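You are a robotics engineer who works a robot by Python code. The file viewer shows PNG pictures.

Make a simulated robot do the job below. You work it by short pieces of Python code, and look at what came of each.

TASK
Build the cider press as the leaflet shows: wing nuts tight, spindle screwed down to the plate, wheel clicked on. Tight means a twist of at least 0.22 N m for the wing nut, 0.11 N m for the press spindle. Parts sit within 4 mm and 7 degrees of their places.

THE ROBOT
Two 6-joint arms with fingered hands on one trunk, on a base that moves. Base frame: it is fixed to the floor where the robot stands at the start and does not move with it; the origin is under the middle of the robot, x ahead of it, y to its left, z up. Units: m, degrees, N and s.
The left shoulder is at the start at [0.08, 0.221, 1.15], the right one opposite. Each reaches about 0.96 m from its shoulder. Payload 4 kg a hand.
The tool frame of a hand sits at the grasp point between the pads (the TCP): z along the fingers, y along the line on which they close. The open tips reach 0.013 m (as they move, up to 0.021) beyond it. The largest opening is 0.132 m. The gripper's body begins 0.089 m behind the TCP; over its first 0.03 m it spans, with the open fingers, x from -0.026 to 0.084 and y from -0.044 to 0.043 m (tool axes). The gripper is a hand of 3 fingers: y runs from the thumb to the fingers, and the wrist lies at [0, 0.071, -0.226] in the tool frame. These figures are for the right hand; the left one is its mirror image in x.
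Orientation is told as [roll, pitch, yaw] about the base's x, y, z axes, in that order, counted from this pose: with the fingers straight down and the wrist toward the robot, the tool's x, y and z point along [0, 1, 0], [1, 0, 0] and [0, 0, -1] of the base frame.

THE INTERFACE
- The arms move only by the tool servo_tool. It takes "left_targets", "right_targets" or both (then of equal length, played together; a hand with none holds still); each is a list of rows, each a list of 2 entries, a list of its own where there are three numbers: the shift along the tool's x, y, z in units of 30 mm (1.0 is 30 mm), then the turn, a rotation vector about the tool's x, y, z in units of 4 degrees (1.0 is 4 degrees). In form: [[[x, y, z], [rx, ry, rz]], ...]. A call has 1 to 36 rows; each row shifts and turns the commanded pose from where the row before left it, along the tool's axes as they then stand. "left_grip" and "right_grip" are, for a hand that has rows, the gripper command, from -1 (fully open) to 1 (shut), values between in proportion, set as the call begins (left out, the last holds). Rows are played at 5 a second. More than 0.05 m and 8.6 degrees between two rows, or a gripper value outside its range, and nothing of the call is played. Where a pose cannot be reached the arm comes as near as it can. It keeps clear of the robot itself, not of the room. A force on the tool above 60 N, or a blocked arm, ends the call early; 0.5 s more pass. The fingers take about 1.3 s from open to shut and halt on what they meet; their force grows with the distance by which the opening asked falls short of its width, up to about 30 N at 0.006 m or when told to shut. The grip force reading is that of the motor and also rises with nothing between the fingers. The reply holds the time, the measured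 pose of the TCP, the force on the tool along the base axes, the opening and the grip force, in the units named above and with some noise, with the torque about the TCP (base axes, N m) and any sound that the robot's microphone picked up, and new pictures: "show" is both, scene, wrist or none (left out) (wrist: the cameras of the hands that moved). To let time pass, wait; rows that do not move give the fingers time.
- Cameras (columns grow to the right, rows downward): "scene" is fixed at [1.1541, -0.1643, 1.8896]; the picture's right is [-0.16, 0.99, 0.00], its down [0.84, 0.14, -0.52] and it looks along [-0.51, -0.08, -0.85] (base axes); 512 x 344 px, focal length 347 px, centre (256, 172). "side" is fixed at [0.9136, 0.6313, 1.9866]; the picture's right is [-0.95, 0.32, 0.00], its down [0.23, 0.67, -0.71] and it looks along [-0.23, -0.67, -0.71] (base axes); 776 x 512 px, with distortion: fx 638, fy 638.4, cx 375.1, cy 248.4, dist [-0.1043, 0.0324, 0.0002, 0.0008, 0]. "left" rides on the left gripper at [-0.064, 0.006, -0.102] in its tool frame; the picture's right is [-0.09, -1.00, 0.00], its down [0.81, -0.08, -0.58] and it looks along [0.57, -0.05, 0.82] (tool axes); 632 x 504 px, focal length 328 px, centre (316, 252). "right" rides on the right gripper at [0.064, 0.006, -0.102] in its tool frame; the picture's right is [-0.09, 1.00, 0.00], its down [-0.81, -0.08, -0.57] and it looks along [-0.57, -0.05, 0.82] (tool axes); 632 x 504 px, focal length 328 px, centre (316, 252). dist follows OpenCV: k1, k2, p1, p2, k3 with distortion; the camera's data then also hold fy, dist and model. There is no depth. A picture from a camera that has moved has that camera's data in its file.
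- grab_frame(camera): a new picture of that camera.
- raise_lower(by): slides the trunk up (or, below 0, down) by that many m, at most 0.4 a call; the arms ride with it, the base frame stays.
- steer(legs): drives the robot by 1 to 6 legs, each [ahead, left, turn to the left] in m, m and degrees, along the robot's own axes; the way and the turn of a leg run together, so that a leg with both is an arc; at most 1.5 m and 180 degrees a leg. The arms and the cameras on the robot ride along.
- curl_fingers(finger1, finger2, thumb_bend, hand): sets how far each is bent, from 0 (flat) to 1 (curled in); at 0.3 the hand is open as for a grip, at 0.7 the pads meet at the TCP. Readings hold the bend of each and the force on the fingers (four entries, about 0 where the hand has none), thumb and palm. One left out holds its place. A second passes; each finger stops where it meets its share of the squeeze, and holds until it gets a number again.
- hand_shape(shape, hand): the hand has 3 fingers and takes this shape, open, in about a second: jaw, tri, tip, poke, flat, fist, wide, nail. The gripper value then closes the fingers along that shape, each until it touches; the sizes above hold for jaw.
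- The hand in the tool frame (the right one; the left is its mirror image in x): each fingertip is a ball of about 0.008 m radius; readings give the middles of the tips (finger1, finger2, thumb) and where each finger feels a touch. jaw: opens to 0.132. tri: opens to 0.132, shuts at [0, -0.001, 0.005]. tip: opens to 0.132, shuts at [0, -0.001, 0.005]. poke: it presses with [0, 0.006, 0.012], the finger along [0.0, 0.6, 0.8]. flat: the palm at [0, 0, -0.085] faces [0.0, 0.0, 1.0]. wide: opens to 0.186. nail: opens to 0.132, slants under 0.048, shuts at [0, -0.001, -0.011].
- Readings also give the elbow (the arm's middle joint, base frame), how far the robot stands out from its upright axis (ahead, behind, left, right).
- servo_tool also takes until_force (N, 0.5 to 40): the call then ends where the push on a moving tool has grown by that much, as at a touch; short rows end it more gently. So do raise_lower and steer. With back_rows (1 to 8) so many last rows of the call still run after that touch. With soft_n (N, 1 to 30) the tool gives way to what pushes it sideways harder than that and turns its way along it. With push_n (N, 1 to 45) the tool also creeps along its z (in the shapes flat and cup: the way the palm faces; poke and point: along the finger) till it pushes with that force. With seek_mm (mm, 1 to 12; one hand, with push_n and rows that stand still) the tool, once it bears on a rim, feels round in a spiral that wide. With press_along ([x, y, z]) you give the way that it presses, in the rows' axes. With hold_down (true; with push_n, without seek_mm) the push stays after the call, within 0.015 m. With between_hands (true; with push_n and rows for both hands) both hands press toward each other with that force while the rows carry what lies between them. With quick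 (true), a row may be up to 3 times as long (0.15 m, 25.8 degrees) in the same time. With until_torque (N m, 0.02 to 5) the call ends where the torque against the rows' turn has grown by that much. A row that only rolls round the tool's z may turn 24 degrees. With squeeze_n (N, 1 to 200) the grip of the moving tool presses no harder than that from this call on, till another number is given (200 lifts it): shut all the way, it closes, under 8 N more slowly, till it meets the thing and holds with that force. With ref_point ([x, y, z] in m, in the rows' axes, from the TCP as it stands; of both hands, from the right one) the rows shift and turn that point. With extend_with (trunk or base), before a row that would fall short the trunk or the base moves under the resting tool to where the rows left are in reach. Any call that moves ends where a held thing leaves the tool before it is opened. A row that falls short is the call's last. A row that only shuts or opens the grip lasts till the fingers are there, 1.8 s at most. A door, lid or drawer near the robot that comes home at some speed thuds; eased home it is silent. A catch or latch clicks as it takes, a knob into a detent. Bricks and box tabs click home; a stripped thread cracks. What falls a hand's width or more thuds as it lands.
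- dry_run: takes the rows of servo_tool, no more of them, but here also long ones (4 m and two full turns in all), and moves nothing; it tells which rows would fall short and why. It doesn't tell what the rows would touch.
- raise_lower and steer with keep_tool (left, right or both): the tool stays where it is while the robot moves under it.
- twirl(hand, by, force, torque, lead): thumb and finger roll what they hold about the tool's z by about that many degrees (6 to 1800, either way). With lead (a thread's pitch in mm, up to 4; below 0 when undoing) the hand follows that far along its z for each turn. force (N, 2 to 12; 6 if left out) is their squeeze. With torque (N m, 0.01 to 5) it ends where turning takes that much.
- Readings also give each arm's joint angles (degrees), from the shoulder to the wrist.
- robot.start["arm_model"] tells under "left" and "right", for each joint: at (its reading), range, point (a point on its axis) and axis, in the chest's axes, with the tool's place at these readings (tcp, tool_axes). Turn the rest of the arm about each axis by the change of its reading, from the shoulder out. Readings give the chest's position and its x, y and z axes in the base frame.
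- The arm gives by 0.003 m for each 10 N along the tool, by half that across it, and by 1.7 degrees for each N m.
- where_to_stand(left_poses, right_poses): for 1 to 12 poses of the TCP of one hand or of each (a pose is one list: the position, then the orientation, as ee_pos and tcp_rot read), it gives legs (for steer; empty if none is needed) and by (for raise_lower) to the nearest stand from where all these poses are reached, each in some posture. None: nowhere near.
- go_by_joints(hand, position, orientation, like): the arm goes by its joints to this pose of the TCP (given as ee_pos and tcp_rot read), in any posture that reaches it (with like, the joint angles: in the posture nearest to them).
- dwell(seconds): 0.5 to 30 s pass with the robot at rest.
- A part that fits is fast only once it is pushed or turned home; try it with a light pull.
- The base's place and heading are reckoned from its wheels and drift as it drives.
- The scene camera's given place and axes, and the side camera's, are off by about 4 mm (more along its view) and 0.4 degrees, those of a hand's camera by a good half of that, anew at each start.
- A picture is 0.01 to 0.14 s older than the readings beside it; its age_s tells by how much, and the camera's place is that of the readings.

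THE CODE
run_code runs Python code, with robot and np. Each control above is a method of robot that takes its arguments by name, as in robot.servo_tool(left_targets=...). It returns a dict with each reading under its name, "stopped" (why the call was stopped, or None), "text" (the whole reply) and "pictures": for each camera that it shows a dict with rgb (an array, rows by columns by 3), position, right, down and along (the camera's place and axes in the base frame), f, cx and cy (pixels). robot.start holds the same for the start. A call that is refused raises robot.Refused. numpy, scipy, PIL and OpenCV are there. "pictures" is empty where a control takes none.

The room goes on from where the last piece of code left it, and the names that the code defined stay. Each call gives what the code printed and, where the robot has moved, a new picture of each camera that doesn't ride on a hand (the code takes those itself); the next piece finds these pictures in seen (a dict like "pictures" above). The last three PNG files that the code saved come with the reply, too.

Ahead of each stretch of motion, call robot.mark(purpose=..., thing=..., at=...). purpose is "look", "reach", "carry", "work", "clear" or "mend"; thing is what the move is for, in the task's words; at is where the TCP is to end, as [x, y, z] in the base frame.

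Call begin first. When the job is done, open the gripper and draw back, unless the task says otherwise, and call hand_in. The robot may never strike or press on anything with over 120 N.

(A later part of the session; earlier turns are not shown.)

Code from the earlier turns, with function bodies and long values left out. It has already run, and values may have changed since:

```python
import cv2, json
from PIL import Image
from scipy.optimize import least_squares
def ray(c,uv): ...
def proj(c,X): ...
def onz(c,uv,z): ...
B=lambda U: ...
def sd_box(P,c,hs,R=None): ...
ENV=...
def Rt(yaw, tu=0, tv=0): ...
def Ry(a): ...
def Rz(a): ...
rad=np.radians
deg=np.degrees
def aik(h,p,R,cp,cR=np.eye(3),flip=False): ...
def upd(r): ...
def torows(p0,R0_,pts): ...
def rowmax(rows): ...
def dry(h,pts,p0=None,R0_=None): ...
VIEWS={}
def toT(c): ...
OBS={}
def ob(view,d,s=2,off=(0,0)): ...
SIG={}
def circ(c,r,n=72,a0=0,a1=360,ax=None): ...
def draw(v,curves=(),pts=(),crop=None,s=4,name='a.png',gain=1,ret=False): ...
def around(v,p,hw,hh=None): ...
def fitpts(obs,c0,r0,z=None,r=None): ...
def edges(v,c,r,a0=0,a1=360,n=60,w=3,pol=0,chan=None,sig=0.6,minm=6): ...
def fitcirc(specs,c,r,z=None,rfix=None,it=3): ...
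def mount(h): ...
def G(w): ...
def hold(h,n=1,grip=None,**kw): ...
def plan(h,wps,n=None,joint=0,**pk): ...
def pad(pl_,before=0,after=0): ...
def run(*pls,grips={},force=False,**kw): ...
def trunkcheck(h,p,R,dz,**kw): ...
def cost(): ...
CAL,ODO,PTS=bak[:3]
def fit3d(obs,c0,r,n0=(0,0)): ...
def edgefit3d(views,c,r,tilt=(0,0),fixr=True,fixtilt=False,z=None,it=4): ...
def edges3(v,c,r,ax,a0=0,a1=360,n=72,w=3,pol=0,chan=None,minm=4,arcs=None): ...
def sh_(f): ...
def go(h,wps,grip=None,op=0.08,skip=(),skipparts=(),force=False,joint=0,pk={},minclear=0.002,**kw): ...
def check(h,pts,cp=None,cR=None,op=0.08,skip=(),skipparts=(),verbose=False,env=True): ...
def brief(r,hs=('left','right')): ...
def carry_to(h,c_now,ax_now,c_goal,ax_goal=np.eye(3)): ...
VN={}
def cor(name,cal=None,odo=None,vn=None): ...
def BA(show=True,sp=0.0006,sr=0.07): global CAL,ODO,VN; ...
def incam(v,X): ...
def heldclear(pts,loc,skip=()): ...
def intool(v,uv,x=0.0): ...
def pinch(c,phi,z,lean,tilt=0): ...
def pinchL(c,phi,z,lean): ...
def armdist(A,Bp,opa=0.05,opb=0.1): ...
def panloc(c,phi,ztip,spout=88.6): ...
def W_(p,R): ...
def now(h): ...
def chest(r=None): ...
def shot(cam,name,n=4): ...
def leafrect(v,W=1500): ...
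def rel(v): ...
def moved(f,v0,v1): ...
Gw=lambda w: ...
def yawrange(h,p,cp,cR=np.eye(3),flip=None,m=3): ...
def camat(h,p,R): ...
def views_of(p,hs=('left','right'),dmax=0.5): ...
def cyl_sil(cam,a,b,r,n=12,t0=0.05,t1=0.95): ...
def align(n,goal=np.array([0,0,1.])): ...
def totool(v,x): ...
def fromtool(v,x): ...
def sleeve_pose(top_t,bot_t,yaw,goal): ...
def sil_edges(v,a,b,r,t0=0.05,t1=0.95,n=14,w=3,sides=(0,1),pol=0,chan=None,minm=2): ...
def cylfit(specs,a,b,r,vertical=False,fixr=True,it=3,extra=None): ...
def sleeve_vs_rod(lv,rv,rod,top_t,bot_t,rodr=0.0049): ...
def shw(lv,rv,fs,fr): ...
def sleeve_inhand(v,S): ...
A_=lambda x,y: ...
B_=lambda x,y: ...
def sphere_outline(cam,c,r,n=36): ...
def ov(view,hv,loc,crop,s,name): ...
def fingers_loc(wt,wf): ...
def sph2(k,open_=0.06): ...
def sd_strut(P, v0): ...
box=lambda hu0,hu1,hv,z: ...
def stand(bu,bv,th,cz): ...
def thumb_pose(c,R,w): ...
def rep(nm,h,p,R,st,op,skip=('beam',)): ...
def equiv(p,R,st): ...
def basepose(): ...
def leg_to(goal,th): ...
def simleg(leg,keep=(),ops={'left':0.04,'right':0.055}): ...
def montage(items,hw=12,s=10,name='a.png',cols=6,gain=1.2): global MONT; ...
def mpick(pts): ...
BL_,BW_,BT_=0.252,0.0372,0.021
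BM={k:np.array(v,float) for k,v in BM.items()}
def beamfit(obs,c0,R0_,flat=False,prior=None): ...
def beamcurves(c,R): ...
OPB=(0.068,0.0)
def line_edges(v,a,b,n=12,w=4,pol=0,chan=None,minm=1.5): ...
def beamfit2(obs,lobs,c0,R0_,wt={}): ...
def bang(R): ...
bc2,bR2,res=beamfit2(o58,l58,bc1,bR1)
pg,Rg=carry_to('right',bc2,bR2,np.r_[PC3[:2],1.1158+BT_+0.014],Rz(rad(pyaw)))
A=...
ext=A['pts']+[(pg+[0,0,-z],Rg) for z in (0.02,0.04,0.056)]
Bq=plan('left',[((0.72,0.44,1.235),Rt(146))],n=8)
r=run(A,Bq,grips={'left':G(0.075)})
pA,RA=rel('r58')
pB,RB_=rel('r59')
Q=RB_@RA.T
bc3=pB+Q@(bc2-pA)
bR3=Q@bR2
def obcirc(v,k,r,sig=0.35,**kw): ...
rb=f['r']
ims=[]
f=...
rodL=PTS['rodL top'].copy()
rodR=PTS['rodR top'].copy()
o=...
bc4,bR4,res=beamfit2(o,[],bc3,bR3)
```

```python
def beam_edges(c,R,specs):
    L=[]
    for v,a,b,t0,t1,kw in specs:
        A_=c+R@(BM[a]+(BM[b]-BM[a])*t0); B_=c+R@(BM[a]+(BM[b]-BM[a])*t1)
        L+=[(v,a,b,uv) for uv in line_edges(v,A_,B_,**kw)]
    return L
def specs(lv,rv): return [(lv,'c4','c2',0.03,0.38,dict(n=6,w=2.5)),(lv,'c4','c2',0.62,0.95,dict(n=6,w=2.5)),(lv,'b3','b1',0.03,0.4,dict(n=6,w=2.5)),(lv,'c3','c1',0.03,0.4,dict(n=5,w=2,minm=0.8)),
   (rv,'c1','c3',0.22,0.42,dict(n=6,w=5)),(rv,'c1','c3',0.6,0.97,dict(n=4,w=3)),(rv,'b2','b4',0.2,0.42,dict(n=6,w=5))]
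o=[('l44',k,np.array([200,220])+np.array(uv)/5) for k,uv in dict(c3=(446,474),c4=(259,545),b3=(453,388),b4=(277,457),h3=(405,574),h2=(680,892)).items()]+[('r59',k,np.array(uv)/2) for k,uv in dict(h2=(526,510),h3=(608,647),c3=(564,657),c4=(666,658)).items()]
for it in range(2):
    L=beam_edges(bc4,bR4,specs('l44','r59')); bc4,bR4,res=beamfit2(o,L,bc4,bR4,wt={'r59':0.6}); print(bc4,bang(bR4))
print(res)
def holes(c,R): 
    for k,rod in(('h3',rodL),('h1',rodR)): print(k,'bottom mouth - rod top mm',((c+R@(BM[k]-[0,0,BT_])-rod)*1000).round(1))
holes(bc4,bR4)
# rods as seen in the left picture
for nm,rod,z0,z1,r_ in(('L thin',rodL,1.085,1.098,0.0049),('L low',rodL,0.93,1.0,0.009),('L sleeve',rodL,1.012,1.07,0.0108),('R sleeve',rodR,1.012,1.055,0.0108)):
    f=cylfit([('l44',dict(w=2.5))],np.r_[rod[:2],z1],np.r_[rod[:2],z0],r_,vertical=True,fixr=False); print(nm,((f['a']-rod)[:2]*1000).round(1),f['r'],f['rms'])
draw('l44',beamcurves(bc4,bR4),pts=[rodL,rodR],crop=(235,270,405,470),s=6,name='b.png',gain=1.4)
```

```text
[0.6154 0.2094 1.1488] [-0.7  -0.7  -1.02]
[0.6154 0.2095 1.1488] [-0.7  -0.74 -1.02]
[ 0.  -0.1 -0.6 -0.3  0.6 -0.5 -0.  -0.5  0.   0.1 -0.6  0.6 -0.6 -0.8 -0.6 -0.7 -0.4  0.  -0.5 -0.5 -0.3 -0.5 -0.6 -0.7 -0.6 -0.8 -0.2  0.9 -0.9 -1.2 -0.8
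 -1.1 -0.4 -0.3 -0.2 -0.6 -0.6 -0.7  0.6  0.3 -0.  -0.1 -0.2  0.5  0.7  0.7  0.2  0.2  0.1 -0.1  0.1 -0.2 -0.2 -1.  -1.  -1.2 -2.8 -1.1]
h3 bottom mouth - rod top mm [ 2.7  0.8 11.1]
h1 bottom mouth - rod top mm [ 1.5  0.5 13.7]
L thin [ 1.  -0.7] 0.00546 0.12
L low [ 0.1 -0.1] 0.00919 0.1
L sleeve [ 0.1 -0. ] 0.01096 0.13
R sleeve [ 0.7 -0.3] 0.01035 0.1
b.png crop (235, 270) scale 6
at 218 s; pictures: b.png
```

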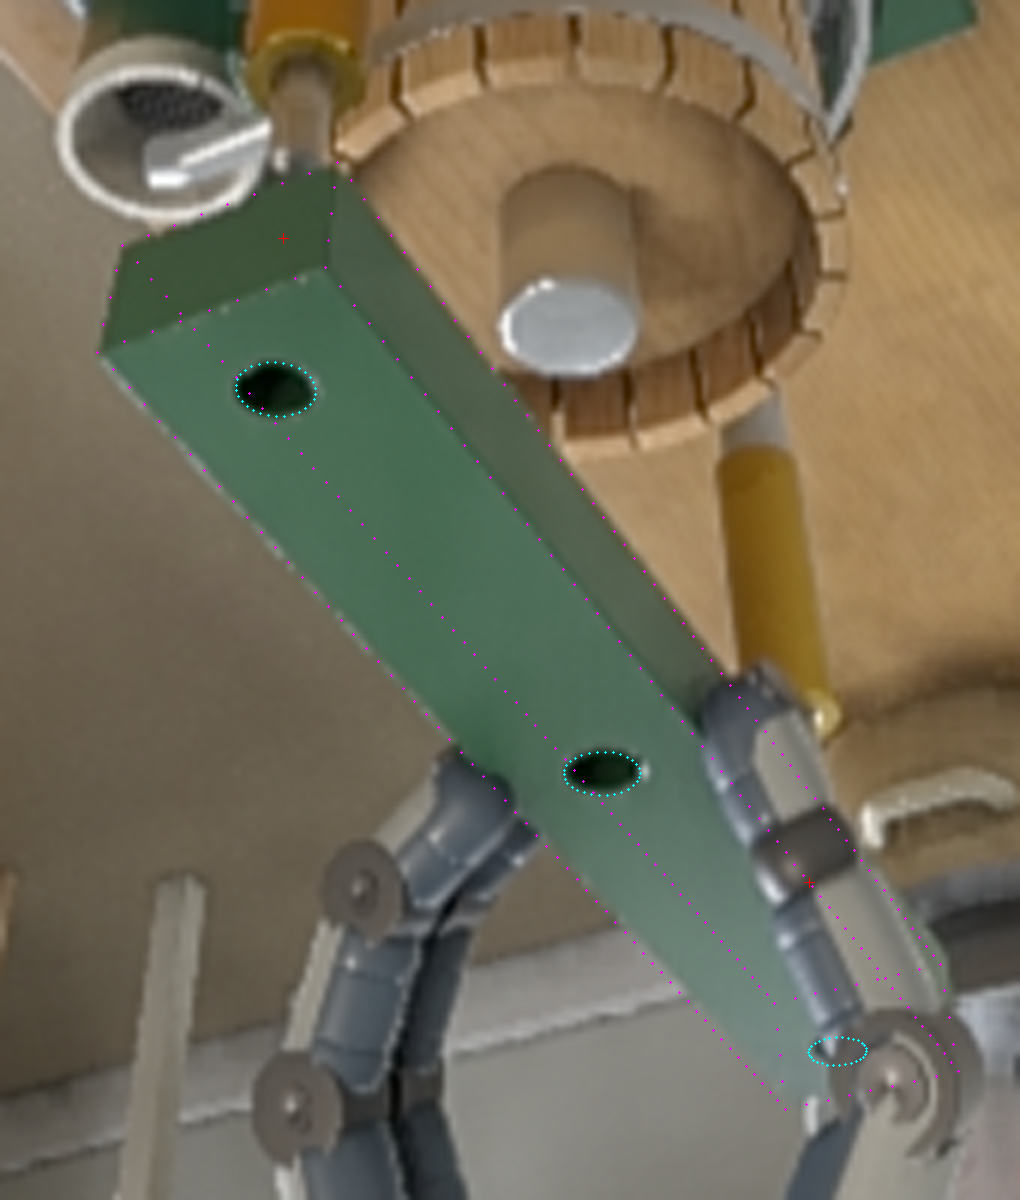

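```python
def same_pose(new,old):
    for k in('position','right','down','along'): VIEWS[new][k]=VIEWS[old][k]
    VIEWS[new].pop('M0',None)
    if old in VN: VN[new]=VN[old].copy()
def track(v0,uv0,v1,guess,hw=7,sr=6):
    g=lambda v:cv2.cvtColor(np.clip(cor(v)['rgb'],0,255).astype(np.float32),cv2.COLOR_RGB2GRAY)
    S=4; t=cv2.resize(cv2.getRectSubPix(g(v0),(2*hw+1,2*hw+1),(float(uv0[0]-.5),float(uv0[1]-.5))),None,fx=S,fy=S,interpolation=cv2.INTER_CUBIC)
    im=cv2.resize(cv2.getRectSubPix(g(v1),(2*(hw+sr)+1,2*(hw+sr)+1),(float(guess[0]-.5),float(guess[1]-.5))),None,fx=S,fy=S,interpolation=cv2.INTER_CUBIC)
    m=cv2.matchTemplate(im,t,cv2.TM_CCOEFF_NORMED); y,x=np.unravel_index(m.argmax(),m.shape)
    return np.array(guess)+np.array([x,y])/S-sr,round(float(m.max()),2)
def fixview(v,items,sp=0.0008,sr=0.08):
    VN.pop(v,None)
    def f(n): return np.r_[np.concatenate([(proj(cor(v,vn={v:n}),X)[0]-uv)/s for X,uv,s in items]),n/np.array([sp]*3+[rad(sr)]*3)]
    s=least_squares(f,np.zeros(6),x_scale=1e-3,loss='soft_l1'); VN[v]=s.x; print(v,'shift',(s.x[:3]*1000).round(1),deg(s.x[3:]).round(2),'res',np.round(s.fun[:-6],1))
def remeasure(lv,rv,lv0,rv0,o0,c0,R0_,dp,dR):
    same_pose(lv,'l44'); c1=c0+dp; R1_=dR@R0_; it=[]
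    for k in('nut2','table corner FL','txt C','board c1'):
        uv,q=track('r59',proj(cor('r59'),PTS[k])[0],rv,proj(cor(rv),PTS[k])[0]); 
        if q>0.8: it.append((PTS[k],uv,0.5))
    f=edgefit3d([(rv,dict(pol=0,w=5,arcs=[(110,270)]))],PTS['boss'],rb,fixr=True,fixtilt=True,z=PTS['boss'][2]); it.append((PTS['boss'],proj(cor(rv),f['c'])[0],0.5))
    fixview(rv,it); o1=[]
    for v,k,uv in o0:
        v1=lv if v==lv0 else rv; g=uv if v1==rv else uv+proj(cor(lv),c1+R1_@BM[k])[0]-proj(cor(lv0),c0+R0_@BM[k])[0]
        u1,q=track(v,uv,v1,g,hw=(20 if (v1==rv and k=='h2') else 9 if k[0]=='h' else 4),sr=5); print(v1,k,(u1-g).round(1),q,end=' | ')
        if q>0.7: o1.append((v1,k,u1))
    print(); c1,R1_,res=beamfit2(o1,[],c1,R1_,wt={rv:0.6})
    for _ in range(2): c1,R1_,res=beamfit2(o1,beam_edges(c1,R1_,specs(lv,rv)),c1,R1_,wt={rv:0.6})
    print(c1,bang(R1_),'rms',np.sqrt((res**2).mean()).round(2)); holes(c1,R1_); return c1,R1_,o1
PC3=(rodL+rodR)/2; pyaw=deg(np.arctan2(-(rodL-rodR)[0],(rodL-rodR)[1]))
cgoal=np.r_[PC3[:2]+[0.0003,-0.0001],rodL[2]+BT_+0.003]; Rgoal=Rz(rad(pyaw))
pg,Rg=carry_to('right',bc4,bR4,cgoal,Rgoal)
r=go('right',[(pg,Rg)],op=OPB,pk=dict(n=3)); print(r['right_fingertips'])
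shot('right','r60'); shot('left','l45')
bc5,bR5,o5=remeasure('l45','r60','l44','r59',o,bc4,bR4,cgoal-bc4,Rgoal@bR4.T)
draw('l45',beamcurves(bc5,bR5),pts=[rodL,rodR],crop=(235,270,405,470),s=6,name='b.png',gain=1.4)
```

```text
right rows 3 margin 9 max dq 1 clear (0.068, 'rods', 'cam', 2) q end [  17.  -23.    0.  137. -153.   70.    7.]
right T [0.5926 0.2044 1.1374] [-28.7   3.8 178.2] F [ 0.1 -0.2 -6.5] M [-0.049  0.11   0.01 ] w 0.0392 gf 29.7 q [  17  -23    0  138 -154   70    7]
  at [0.593  0.2028 1.1373] [-28.73   3.81 178.02] err mm [-0.8  1.2 -1. ]
[[0.0126, 0.0045, 0.0011], [-0.0118, 0.0042, 0.001], [0.0, -0.0448, 0.0041]]
r60 shift [0.1 0.4 0.1] [ 0.07 -0.04 -0.03] res [ 0.1  0.7 -0.2 -0.2 -0.4 -0.1 -0.3  0.5  0.3 -0.1]
l45 c3 [-1.  -1.5] 0.88 | l45 c4 [-1.  -1.5] 0.99 | l45 b3 [2. 5.] 0.84 | l45 b4 [-1.8  2.2] 0.8 | l45 h3 [-1.  -1.8] 0.99 | l45 h2 [-0.8 -1. ] 0.99 | r60 h2 [0. 0.] 1.0 | r60 h3 [ 0.  -0.5] 0.99 | r60 c3 [ 0.5 -0.2] 1.0 | r60 c4 [ 0.  -0.5] 1.0 | 
[0.6136 0.2094 1.1389] [-0.25 -0.2  -0.59] rms 1.29
h3 bottom mouth - rod top mm [-0.1  0.9  2. ]
h1 bottom mouth - rod top mm [0.4 0.6 2.9]
b.png crop (235, 270) scale 6
at 219 s; pictures: scene, side, b.png
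```

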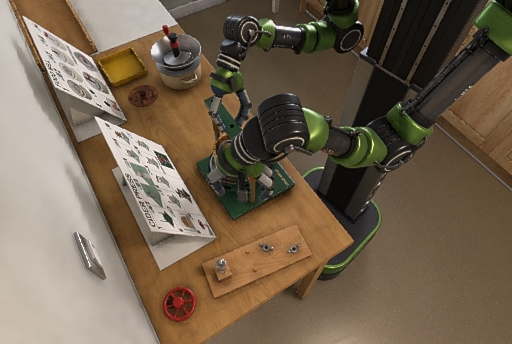

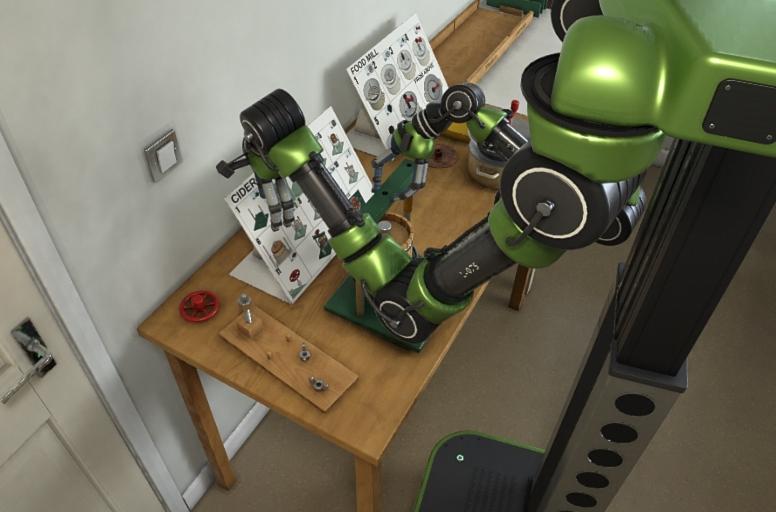

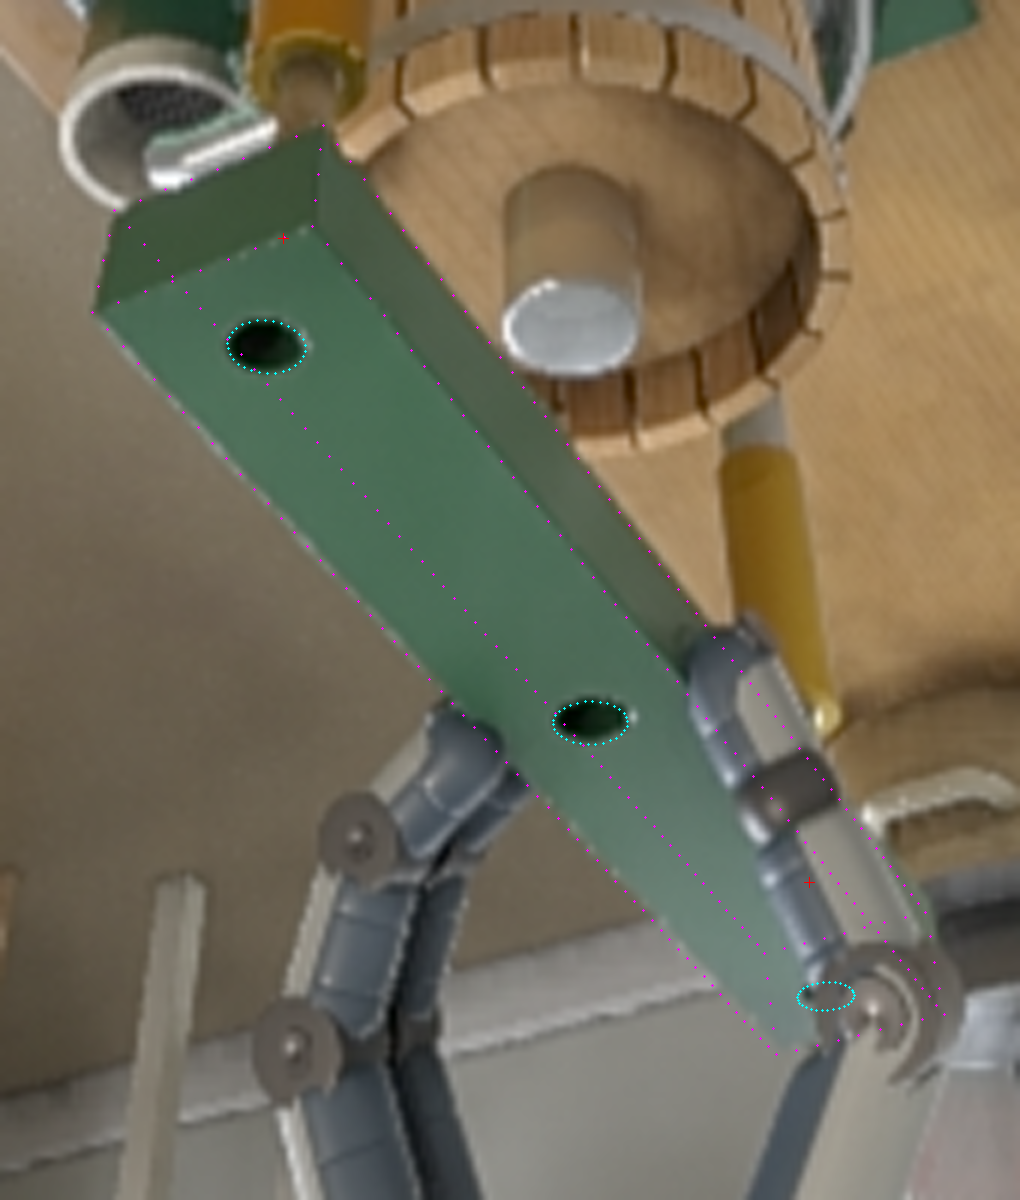

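```python
p1,R1=now('right'); d=np.array([0.0003,-0.0009,0])
pts=[(p1+d+[0,0,-z],R1) for z in (0.0005,0.002,0.004,0.006,0.008,0.011)]
r=upd(robot.servo_tool(right_targets=torows(p1,R1,pts),until_force=2.5)); brief(r,('right',)); print(r['right_fingertips'])
shot('right','r61'); shot('left','l46'); dp=now('right')[0]-p1
o5=[x for x in o5 if x[1] not in('b3','b4')]
bc6,bR6,o6=remeasure('l46','r61','l45','r60',o5,bc5,bR5,dp,np.eye(3))
draw('l46',beamcurves(bc6,bR6),pts=[rodL,rodR],crop=(235,260,405,470),s=5,name='b.png',gain=1.4)
```

```text
right T [0.5943 0.2022 1.128 ] [-28.7   3.8 178.2] F [ 0.7  0.5 -4.7] M [-0.028  0.105  0.03 ] w 0.0392 gf 29.6 q [  18  -24    0  136 -153   69    5]
[[0.0126, 0.0045, 0.0011], [-0.0118, 0.0042, 0.001], [0.0, -0.0448, 0.0041]]
r61 shift [ 0.2 -0.5 -1.2] [-0.02 -0.02 -0.01] res [ 0.1 -0.3 -0.6  0.2  0.2  0.   0.1 -0.4]
l46 c3 [-0.2 -0.8] 0.91 | l46 c4 [ 0.8 -1.2] 0.98 | l46 h3 [ 0.5 -1. ] 0.99 | l46 h2 [ 0.2 -1. ] 0.98 | r61 h2 [0. 0.] 1.0 | r61 h3 [-0.2 -0.2] 1.0 | r61 c3 [-0.2 -0.5] 1.0 | r61 c4 [ 0.  -0.2] 1.0 | 
[0.614  0.2076 1.1298] [-0.37 -0.68 -0.68] rms 0.67
h3 bottom mouth - rod top mm [ 0.7 -0.9 -7.3]
h1 bottom mouth - rod top mm [ 0.8 -1.2 -5.8]
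b.png crop (235, 260) scale 5
at 220 s; pictures: scene, side, b.png
```

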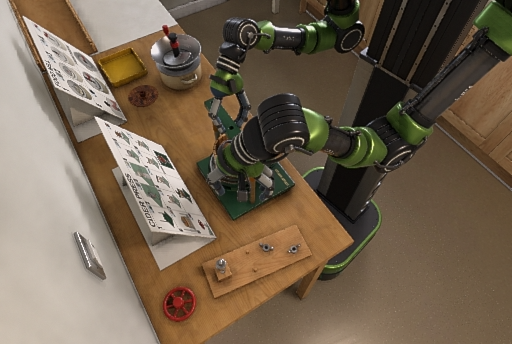

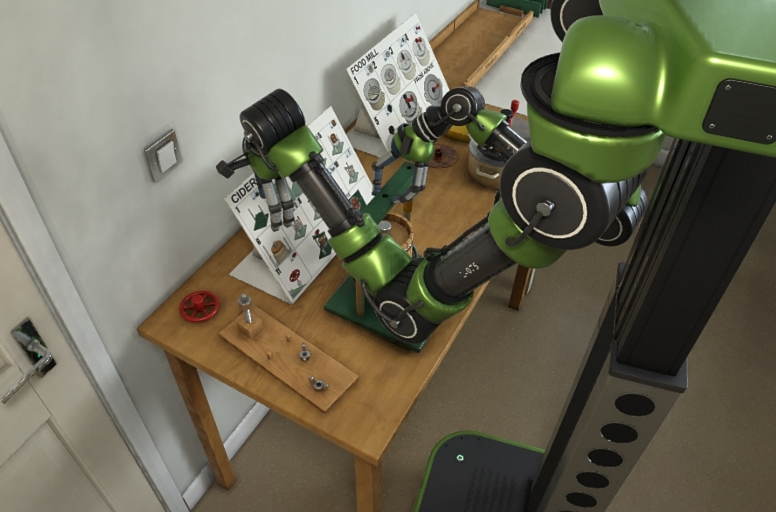

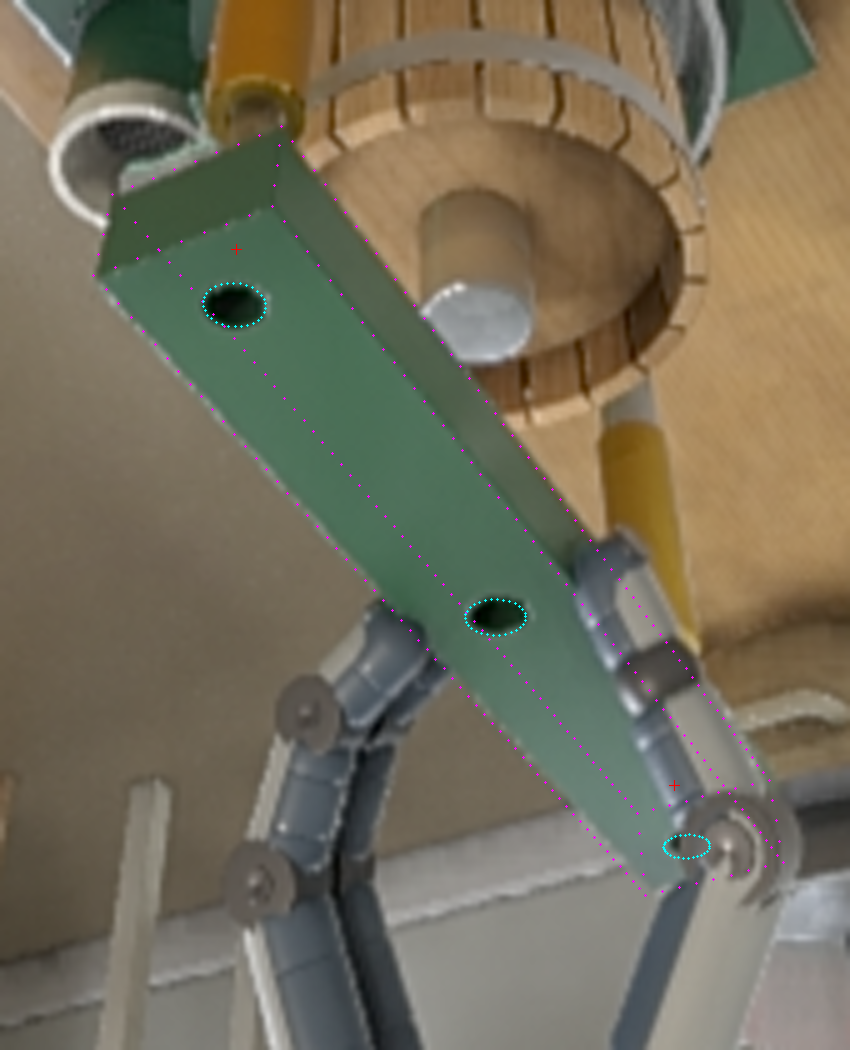

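```python
p1,R1=now('right'); d=np.array([0.0,0.0004,0])
pts=[(p1+d+[0,0,-z],R1) for z in (0.003,0.008,0.013,0.018,0.023,0.027,0.030,0.033,0.036)]
r=upd(robot.servo_tool(right_targets=torows(p1,R1,pts),until_force=6)); brief(r,('right',)); print(r['right_fingertips'])
shot('right','r62'); shot('left','l47'); same_pose('l47','l44')
draw('l47',beamcurves(np.r_[PC3[:2],1.0983],Rgoal),pts=[rodL,rodR],crop=(235,245,405,450),s=6,name='b.png',gain=1.4)
```

```text
STOPPED: stopped in row 8 (right hand): the force on the tool changed by as much as was asked; the commanded pose now lies on the row's line, as far along as the tool got
right T [0.5944 0.2035 1.1024] [-29.    3.8 178.4] F [-1.9 -0.8 -4.2] M [0.082 0.168 0.09 ] w 0.0391 gf 29.6 q [  18  -25    0  132 -152   64    3]
[[0.0126, 0.0045, 0.0011], [-0.0127, 0.0024, 0.0001], [0.0, -0.0448, 0.0041]]
b.png crop (235, 245) scale 6
at 223 s; pictures: scene, side, b.png
```

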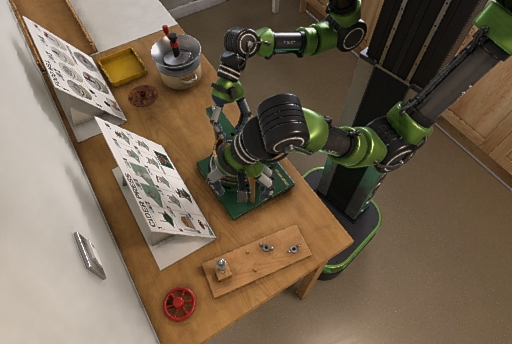

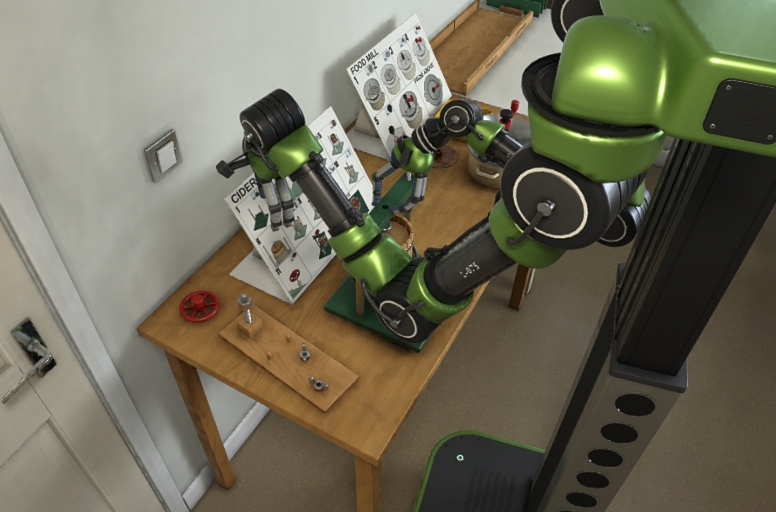

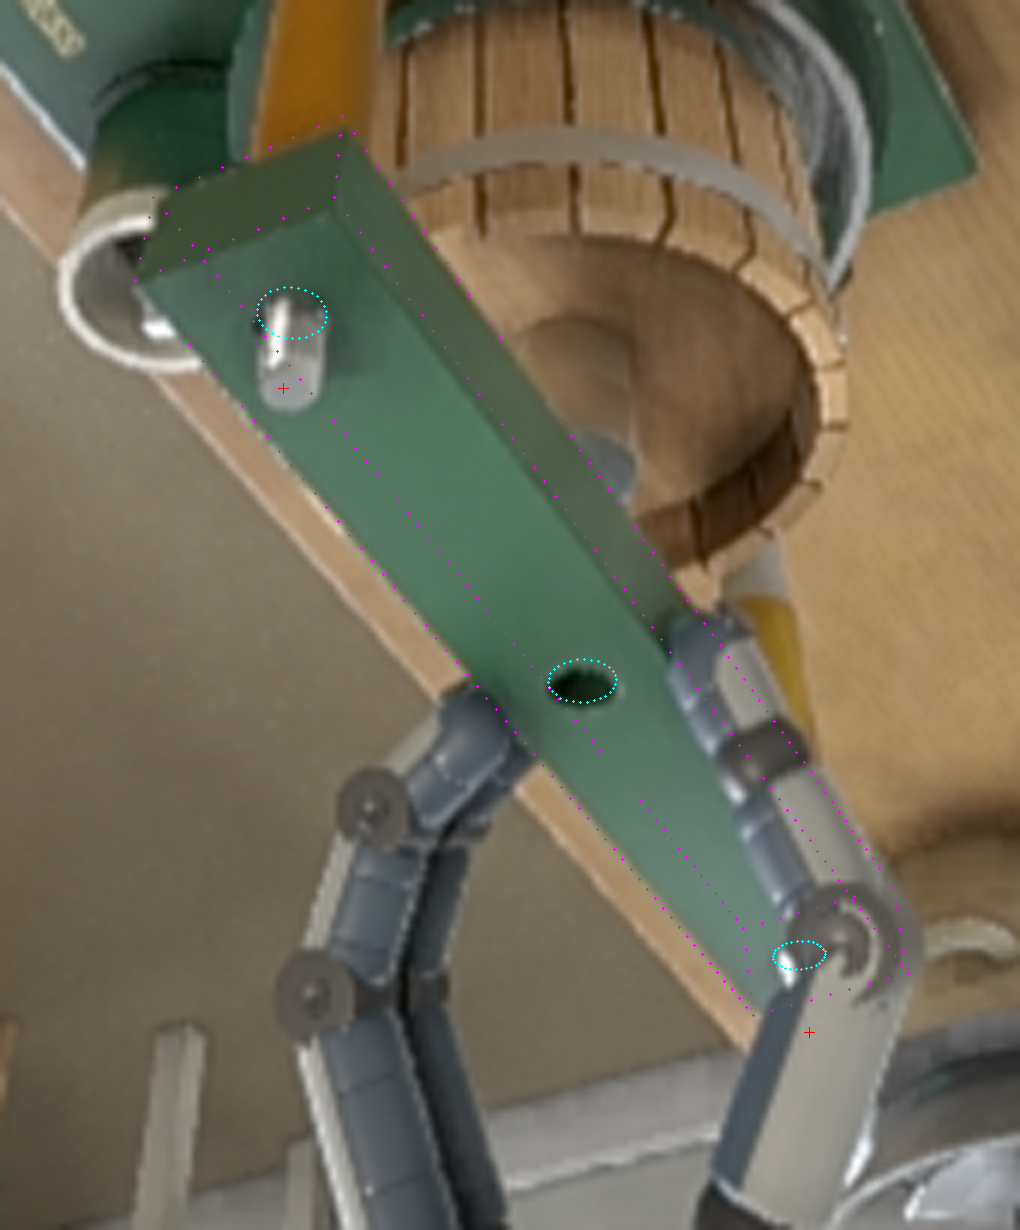

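```python
robot.mark(purpose='clear',thing='beam',at=list(B([0.70,0.0,1.2])))
r=hold('right',1,grip=Gw(0.092))
shot('right','r63'); shot('left','l48'); same_pose('l48','l44')
draw('l48',beamcurves(np.r_[PC3[:2],1.0983],Rgoal),pts=[rodL,rodR],crop=(235,245,405,450),s=4,name='b.png',gain=1.4)
ims=[]
for v,k,hw in [('l43','nut1',52),('l43','nut2',52),('l36','nut1',45),('l31','nut2',55),('r59','nut2',20),('r46','nut2',16)]:
    ims.append(cv2.resize(draw(v,[],crop=around(v,PTS[k],hw),s=10,ret=True,gain=1.2),(500,500)))
Image.fromarray(np.vstack([np.hstack(ims[:3]),np.hstack(ims[3:])])).save('a.png')
for v,k,hw in [('l43','nut1',52),('l43','nut2',52),('l36','nut1',45),('l31','nut2',55),('r59','nut2',20),('r46','nut2',16)]: print(v,k,np.array(around(v,PTS[k],hw)).astype(int))
```

```text
right T [0.5961 0.2032 1.1006] [-29.    4.  178.3] F [-0.9 -0.1 -0.1] M [-0.014 -0.001  0.02 ] w 0.0923 gf 0.1 q [  18  -25    0  132 -152   64    3]
b.png crop (235, 245) scale 4
l43 nut1 [359  97 463 201]
l43 nut2 [193  89 297 193]
l36 nut1 [250 208 340 298]
l31 nut2 [-14 119  95 229]
r59 nut2 [325 157 365 197]
r46 nut2 [195 354 227 386]
at 225 s; pictures: scene, side, b.png, a.png
```

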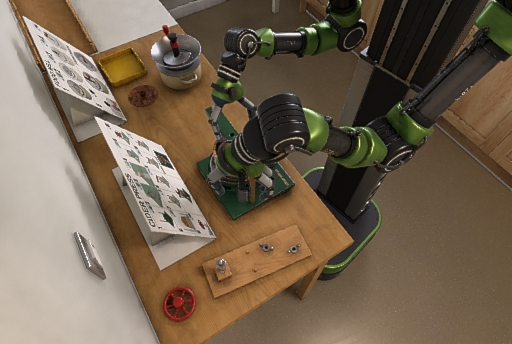

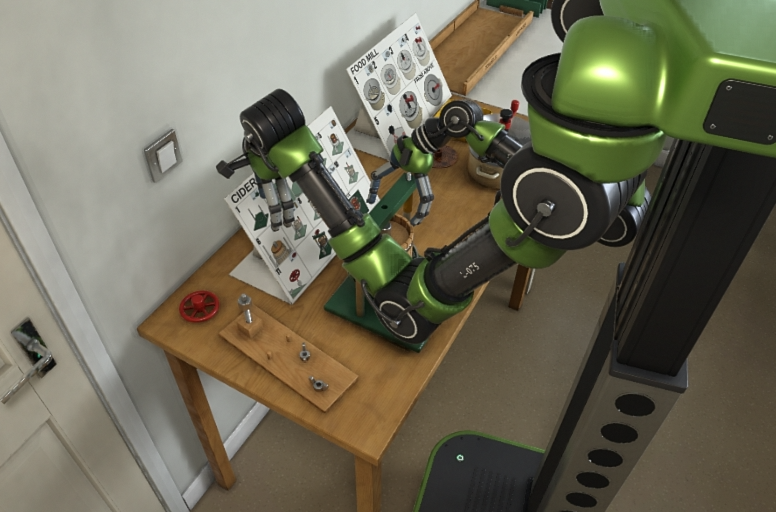

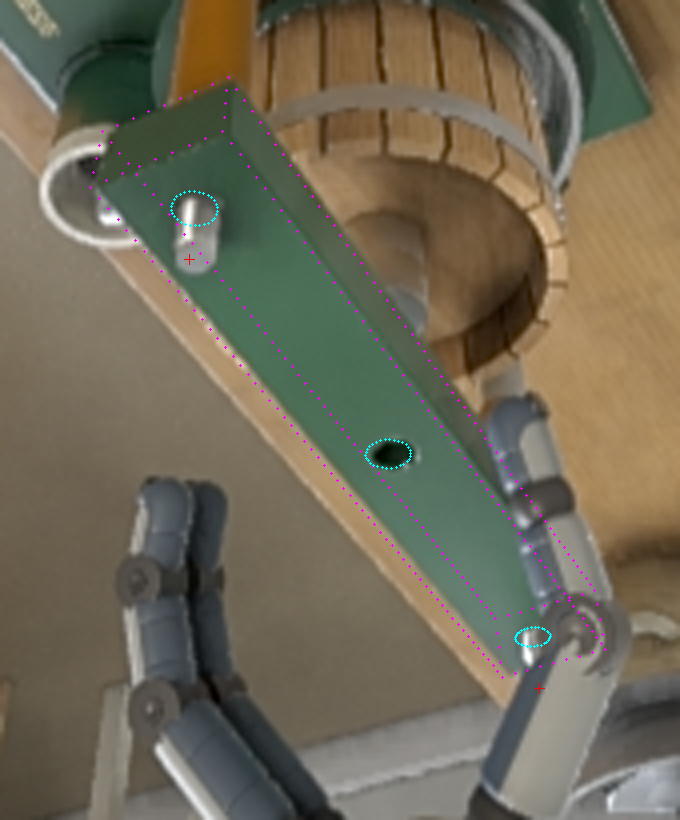

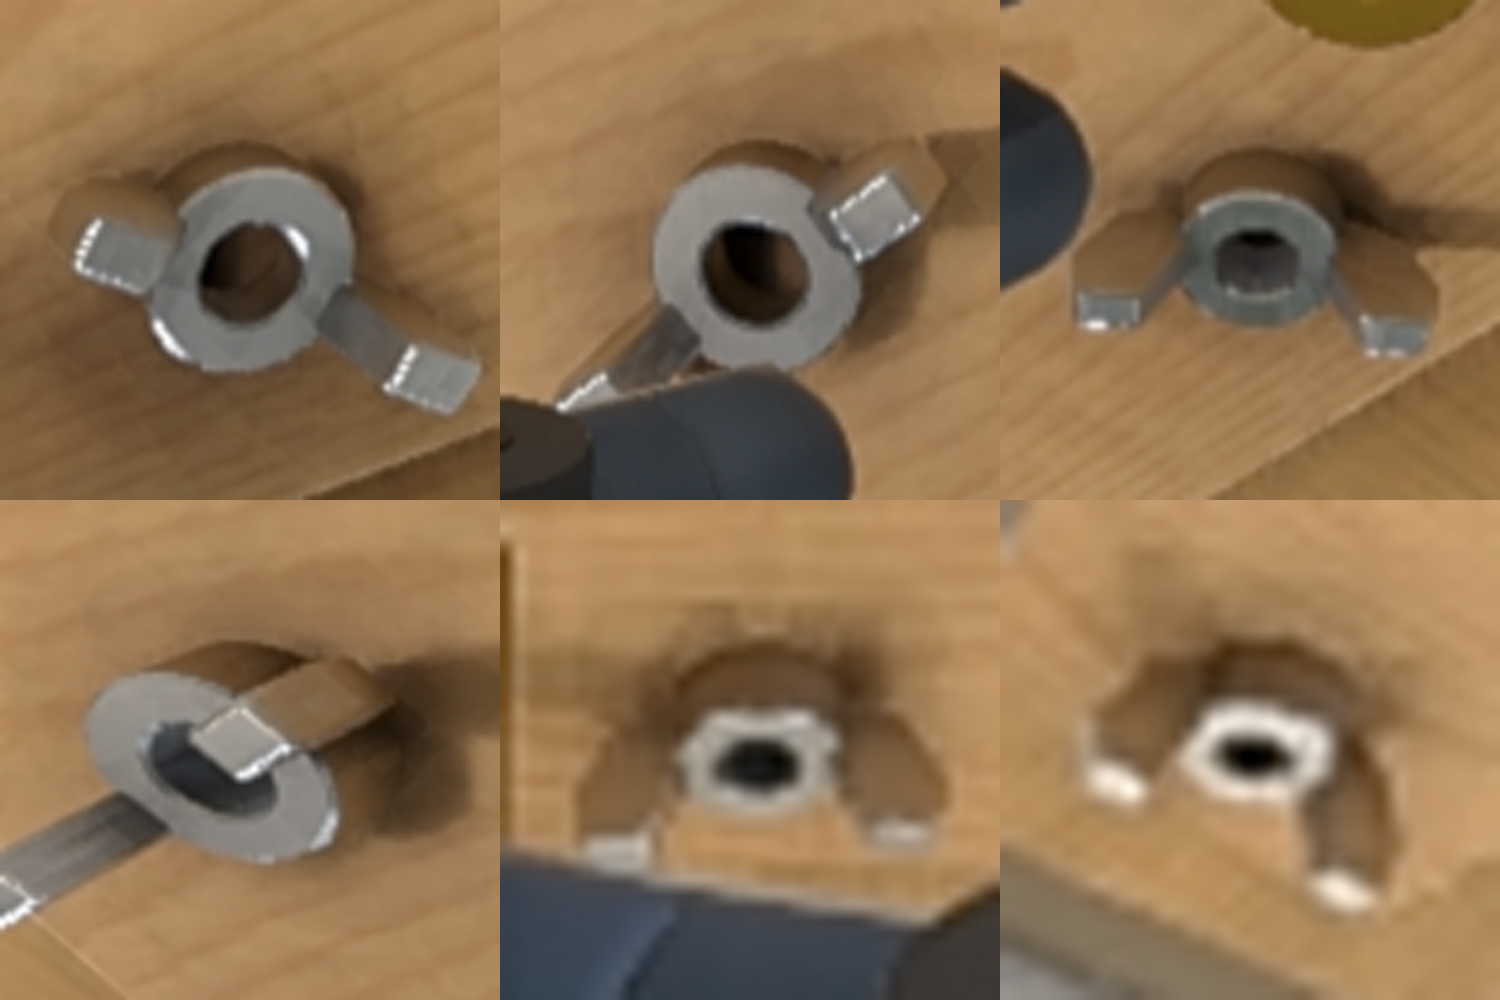

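```python
ENV['beam']=lambda P:sd_box((P-np.r_[PC3[:2],1.0983])@Rgoal,(0,0,-BT_/2),(BW_/2,BL_/2,BT_/2))
def P_(v,x0,y0,W,x,y): return np.array([x0+x*W/500,y0+y*W/500])
# wing top centres
ob('l43',{'n1 wa':P_(0,359,97,104,121,256),'n1 wb':P_(0,359,97,104,435,380),'n2 wa':P_(0,193,89,104,874-500,216),'nut1':P_(0,359,97,104,252,271),'nut2':P_(0,193,89,104,757-500,272)},s=1)
ob('l36',{'n1 wa':P_(0,250,208,90,1108-1000,311),'n1 wb':P_(0,250,208,90,1396-1000,336),'nut1':P_(0,250,208,90,1258-1000,262)},s=1)
ob('r59',{'n2 wa':P_(0,325,157,40,618-500,850-500),'n2 wb':P_(0,325,157,40,900-500,830-500)},s=1)
ob('r46',{'n2 wa':P_(0,195,354,32,1117-1000,783-500),'n2 wb':P_(0,195,354,32,1342-1000,892-500)},s=1)
ob('l29',{'n2 wa':(50+299/5,90+199/5),'n2 wb':(50+101/5,90+343/5),'n1 wa':(50+737/5,90+293/5),'nut2':(50+252/5,90+240/5),'nut1':(50+902/5,90+315/5)},s=1)
BA(show=['nut1','nut2','n1 wa','n1 wb','n2 wa','n2 wb'])
for n_,k in(('n1','nut1'),('n2','nut2')):
    d=PTS[n_+' wa']-PTS[n_+' wb']; print(n_,'span',np.linalg.norm(d).round(4),'dir',deg(np.arctan2(d[1],d[0])).round(1),'mid',((PTS[n_+' wa']+PTS[n_+' wb'])/2-PTS[k]).round(4))
f=edgefit3d([('l43',dict(pol=0,w=2)),('l36',dict(pol=0,w=2))],PTS['nut1'],0.0105,fixr=False,fixtilt=True); print('hub',f['c'],f['r'])
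f=edgefit3d([('l43',dict(pol=1,w=2)),('l36',dict(pol=1,w=2))],PTS['nut1'],0.0055,fixr=False,fixtilt=True); print('bore',f['c'],f['r'])
# wing outline in the near face plane, from l36
d=PTS['n1 wa']-PTS['n1 wb']; d[2]=0; d/=np.linalg.norm(d); nrm=np.array([d[1],-d[0],0]); c=cor('l36'); nrm*=np.sign(nrm@(c['position']-PTS['nut1']))
for nm,xy in [('top inner',(139,298)),('top outer',(78,293)),('shoulder',(72,252)),('low corner',(115,212)),('root low',(185,205)),('root top',(190,232)),('hub bottom near',(258,149))]:
    o_,dr=ray(c,P_(0,250,208,90,*xy)); off=0.0028 if 'hub' not in nm else 0.0108; X=o_+dr*((PTS['nut1']+nrm*off-o_)@nrm)/(dr@nrm); print(nm,'r %.1f z %.1f'%((X-PTS['nut1'])@d*1000,(X[2]-PTS['nut1'][2])*1000))
c=cor('l43'); a=onz(c,P_(0,359,97,104,478,365),PTS['n1 wb'][2]); b=onz(c,P_(0,359,97,104,455,413),PTS['n1 wb'][2]); print('thickness',np.linalg.norm(a-b))
```

```text
left [-2.   0.8 -1.1] [ 0.05 -0.09  0.33] sd [0.5 0.7 0.8]
right [ 1.7 -1.9  1.8] [-0.07  0.14 -0.18] sd [0.4 0.7 0.8]
side [ 2.4  0.8 -3.6] [-0.14 -0.24 -0.03] sd [3.1 3.2 2.4]
scene [ 3.1 -0.2  0.5] [ 0.02 -0.39  0.03] sd [2.8 3.  2. ]
odo {0: (array([0.7, 1.7]), np.float64(-0.4)), 2: (array([ 0.8, -0.3]), np.float64(0.04)), 3: (array([-0.1,  0.4]), np.float64(-0.23))}
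view shifts {'l1': [0.1, -0.2, 0.1], 'l17': [0.5, 0.1, 0.0], 'l2': [0.0, 0.3, -0.2], 'l20': [0.0, -0.1, 0.0], 'l29': [-0.1, 0.3, -0.0], 'l36': [0.0, 0.1, -0.0], 'l4': [-0.3, 0.2, -0.4], 'l42': [-0.1, -0.7, -0.3], 'l43': [0.4, 0.7, -0.4], 'l44': [-0.1, -0.4, 0.4], 'l5': [0.3, 0.2, 0.8], 'l6': [0.1, 0.3, -0.4], 'l7': [-0.4, -0.3, 0.1], 'l9': [-0.2, 0.1, 0.5], 'r0': [-0.1, -0.1, -0.0], 'r1': [-0.1, 0.3, 0.4], 'r14': [0.3, -0.5, -0.2], 'r15': [0.0, 0.1, 0.1], 'r2': [-0.4, -0.3, 0.1], 'r22': [-0.3, 0.1, 0.8], 'r3': [-0.0, -0.2, -0.2], 'r4': [-0.1, -0.3, -0.6], 'r45': [-0.2, -0.4, -0.4], 'r46': [0.2, -0.1, -0.1], 'r47': [-0.1, 0.2, -0.0], 'r48': [-0.1, 0.4, 0.6], 'r58': [0.2, -0.0, -0.4], 'r59': [-0.4, -0.1, -0.2], 'r6': [0.4, 0.4, 0.2], 'r7': [0.2, -0.0, -0.2], 'r_pre': [0.2, 0.1, -0.1]}
nut1 [0.6638 0.4725 0.8594] [0.5 0.5 1.2] {'side': 0.3, 'scene': 0.3, 'r_pre': 0.5, 'r1': 1.6, 'l6': 0.3, 'r2': 0.2, 'l7': 0.2, 'l9': 0.3, 'l17': 0.4, 'l42': 0.3, 'r46': 0.4, 'l44': 0.3, 'l43': 0.2, 'l36': 0.4, 'l29': 0.3}
nut2 [0.5957 0.5223 0.8599] [0.5 0.5 1.2] {'side': 0.1, 'scene': 0.2, 'r_pre': 0.5, 'r1': 0.4, 'l6': 0.2, 'r2': 0.0, 'l7': 0.5, 'l9': 0.3, 'l17': 0.5, 'r45': 0.2, 'r46': 0.1, 'l42': 0.2, 'l44': 0.3, 'r59': 0.4, 'l43': 0.2, 'l29': 0.2}
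n1 wa [0.653  0.4869 0.8732] [0.6 0.6 1.4] {'l43': 0.0, 'l36': 0.2, 'l29': 0.2}
n1 wb [0.6742 0.4575 0.8724] [0.6 0.8 1.5] {'l43': 0.1, 'l36': 0.1}
n2 wa [0.6132 0.522  0.8726] [0.6 0.6 1.3] {'l43': 0.5, 'r59': 0.5, 'r46': 0.1, 'l29': 0.6}
n2 wb [0.5776 0.522  0.8733] [0.8 0.6 1.3] {'r59': 0.3, 'r46': 0.3, 'l29': 0.2}
n1 span 0.0362 dir 125.7 mid [-0.0002 -0.0003  0.0134]
n2 span 0.0356 dir -0.0 mid [-0.0003 -0.0003  0.013 ]
hub [0.6635 0.4724 0.8592] 0.01103
bore [0.6635 0.4723 0.8594] 0.00545
top inner r 14.2 z 14.5
top outer r 21.6 z 14.7
shoulder r 23.5 z 6.3
low corner r 19.3 z -3.6
root low r 10.4 z -6.9
root top r 9.2 z -0.8
hub bottom near r 1.5 z -9.9
thickness 0.005325508733130699
at 225 s; pictures: none, as the robot has not moved
```

```python
rodL=PTS['rodL top'].copy(); rodR=PTS['rodR top'].copy(); st=chest()
def pairdist(pl,Rl_,pr,Rr,opl=0.04,opr=0.09):
    a=sph2(aik('left',pl,Rl_,*st,False),opl); b=sph2(aik('right',pr,Rr,*st,True),opr)
    return min((round(float(np.linalg.norm(x[0]-y[0])-x[1]-y[1]),3),x[2],y[2]) for x in a for y in b)
for p,R in [((0.73,-0.12,1.12),Rt(-160,20,0)),((0.74,-0.10,1.10),Rt(-155,20,0)),((0.77,-0.10,1.12),Rt(-150,15,5)),((0.76,-0.13,1.10),Rt(-155,22,5))]:
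    c=camat('right',p,R); print(p,c['position'].round(3),proj(c,rodR).round(),proj(c,rodL).round()); rep('   ','right',p,R,st,0.09,skip=())
    print('   ',[pairdist(np.r_[rodR[:2],1.13],Rt(y),p,R) for y in (120,80,40)])
print(yawrange('left',np.r_[rodL[:2],1.135],*st),yawrange('left',np.r_[rodR[:2],1.135],*st))
for nm,c_,y in [('nut1',PTS['nut1'],35.7),('nut2',PTS['nut2'],90)]:
    for z in (0.863,0.93,1.0): rep(nm+' %.2f'%z,'left',np.r_[c_[:2],z],Rt(y),st,0.04,skip=())
```

```text
(0.73, -0.12, 1.12) [ 0.746 -0.212  1.195] [[380. 392.]] [[321. 421.]]
    [  53   21    0   88 -131   95  -44] 20 {}
    [(0.103, 'palm', 'elbow'), (0.103, 'palm', 'elbow'), (0.097, 'palm', 'elbow')]
(0.74, -0.1, 1.1) [ 0.762 -0.191  1.175] [[378. 416.]] [[305. 436.]]
    [  51   20    0   85 -129   94  -49] 21 {}
    [(0.1, 'palm', 'elbow'), (0.097, 'fing', 'fore'), (0.092, 'fing', 'fore')]
(0.77, -0.1, 1.12) [ 0.804 -0.182  1.201] [[383. 407.]] [[298. 442.]]
    [  47   26    0   81 -135   96  -49] 19 {}
    [(0.07, 'palm', 'elbow'), (0.07, 'palm', 'elbow'), (0.067, 'palm', 'elbow')]
(0.76, -0.13, 1.1) [ 0.788 -0.223  1.17 ] [[383. 401.]] [[315. 419.]]
    [  52   29    0   72 -131   94  -49] 21 {}
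    [(0.082, 'palm', 'elbow'), (0.082, 'palm', 'elbow'), (0.08, 'palm', 'elbow')]
[(70, 135), (165, 230)] [(25, 120), (145, 235)]
nut1 0.86 [-16  34   0  25  25 -92  34] 13 {'table': (0.03, 'fing')}
nut1 0.93 [ -16   24    0   55   26 -110   42] 5 {}
nut1 1.00 [ -16   22    0   70   29 -121   49] -6 {}
nut2 0.86 [ -6   5   0  70  40 -82  76] 33 {'table': (0.03, 'fing')}
nut2 0.93 [ -6   2   0  85  40 -91  84] 24 {}
nut2 1.00 [  -6    2    0   97   41 -100   92] 15 {}
at 225 s; pictures: none, as the robot has not moved
```

```python
import inspect
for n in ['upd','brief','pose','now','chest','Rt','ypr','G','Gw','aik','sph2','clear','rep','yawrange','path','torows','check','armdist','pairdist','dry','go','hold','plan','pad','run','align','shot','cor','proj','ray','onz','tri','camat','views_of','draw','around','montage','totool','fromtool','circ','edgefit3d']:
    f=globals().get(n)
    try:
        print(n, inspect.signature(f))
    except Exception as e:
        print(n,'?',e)
print(now('left'),now('right'))
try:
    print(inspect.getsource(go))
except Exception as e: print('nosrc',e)
print(type(ENV), list(ENV.keys()) if isinstance(ENV,dict) else len(ENV))
```

```text
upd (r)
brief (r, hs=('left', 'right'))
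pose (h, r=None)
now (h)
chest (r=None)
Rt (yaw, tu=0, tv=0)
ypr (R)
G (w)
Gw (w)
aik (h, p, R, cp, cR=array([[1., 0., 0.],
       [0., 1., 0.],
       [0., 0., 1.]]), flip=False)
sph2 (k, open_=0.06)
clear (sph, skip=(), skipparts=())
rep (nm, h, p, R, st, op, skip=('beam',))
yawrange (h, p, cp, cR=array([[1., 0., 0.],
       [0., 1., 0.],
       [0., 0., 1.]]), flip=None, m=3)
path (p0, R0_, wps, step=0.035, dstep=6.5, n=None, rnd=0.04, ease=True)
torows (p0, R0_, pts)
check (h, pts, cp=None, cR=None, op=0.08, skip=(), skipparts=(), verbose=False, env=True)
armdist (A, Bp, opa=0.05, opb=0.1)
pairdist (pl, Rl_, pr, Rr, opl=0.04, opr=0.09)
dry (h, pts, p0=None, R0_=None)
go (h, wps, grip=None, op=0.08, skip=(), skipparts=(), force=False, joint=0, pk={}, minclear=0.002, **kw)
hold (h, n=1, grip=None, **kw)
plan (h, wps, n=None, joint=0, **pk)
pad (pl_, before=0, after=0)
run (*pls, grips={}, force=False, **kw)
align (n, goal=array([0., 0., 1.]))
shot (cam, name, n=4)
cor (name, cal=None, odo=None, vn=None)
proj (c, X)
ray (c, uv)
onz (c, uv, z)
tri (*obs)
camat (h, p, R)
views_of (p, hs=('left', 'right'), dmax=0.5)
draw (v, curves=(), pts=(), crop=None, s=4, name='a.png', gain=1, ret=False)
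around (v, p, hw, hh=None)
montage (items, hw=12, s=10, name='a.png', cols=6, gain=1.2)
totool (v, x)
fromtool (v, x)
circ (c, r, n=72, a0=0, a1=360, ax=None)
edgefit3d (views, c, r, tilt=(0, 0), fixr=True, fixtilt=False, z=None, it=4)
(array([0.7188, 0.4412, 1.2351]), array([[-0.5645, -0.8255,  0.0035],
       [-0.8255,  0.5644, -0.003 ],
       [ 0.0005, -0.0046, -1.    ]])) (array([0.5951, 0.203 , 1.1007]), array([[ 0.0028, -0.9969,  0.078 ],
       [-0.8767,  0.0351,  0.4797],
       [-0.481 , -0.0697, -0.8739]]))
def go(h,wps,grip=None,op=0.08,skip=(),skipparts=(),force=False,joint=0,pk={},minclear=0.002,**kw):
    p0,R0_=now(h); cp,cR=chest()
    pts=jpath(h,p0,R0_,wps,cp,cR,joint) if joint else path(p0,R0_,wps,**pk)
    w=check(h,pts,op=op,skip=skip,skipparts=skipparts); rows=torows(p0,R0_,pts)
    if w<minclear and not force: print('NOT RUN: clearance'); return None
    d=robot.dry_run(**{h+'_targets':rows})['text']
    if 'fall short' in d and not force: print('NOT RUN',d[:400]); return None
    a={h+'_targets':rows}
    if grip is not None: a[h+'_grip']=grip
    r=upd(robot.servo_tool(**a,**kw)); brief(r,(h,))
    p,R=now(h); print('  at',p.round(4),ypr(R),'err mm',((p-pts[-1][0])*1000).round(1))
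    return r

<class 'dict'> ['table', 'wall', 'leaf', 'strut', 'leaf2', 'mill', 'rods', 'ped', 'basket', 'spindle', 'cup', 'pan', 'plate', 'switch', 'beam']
at 225 s; pictures: none, as the robot has not moved
```

```python
shot('left','l49'); shot('right','r64'); shot('side','s49')
for v,nm in (('l49','a.png'),('r64','b.png'),('s49','c.png')):
    im=np.clip(VIEWS[v]['rgb'],0,255).astype(np.uint8)
    Image.fromarray(cv2.resize(im,None,fx=1.8,fy=1.8,interpolation=cv2.INTER_CUBIC)).save(nm)
```

```text
at 225 s; pictures: a.png, b.png, c.png
```

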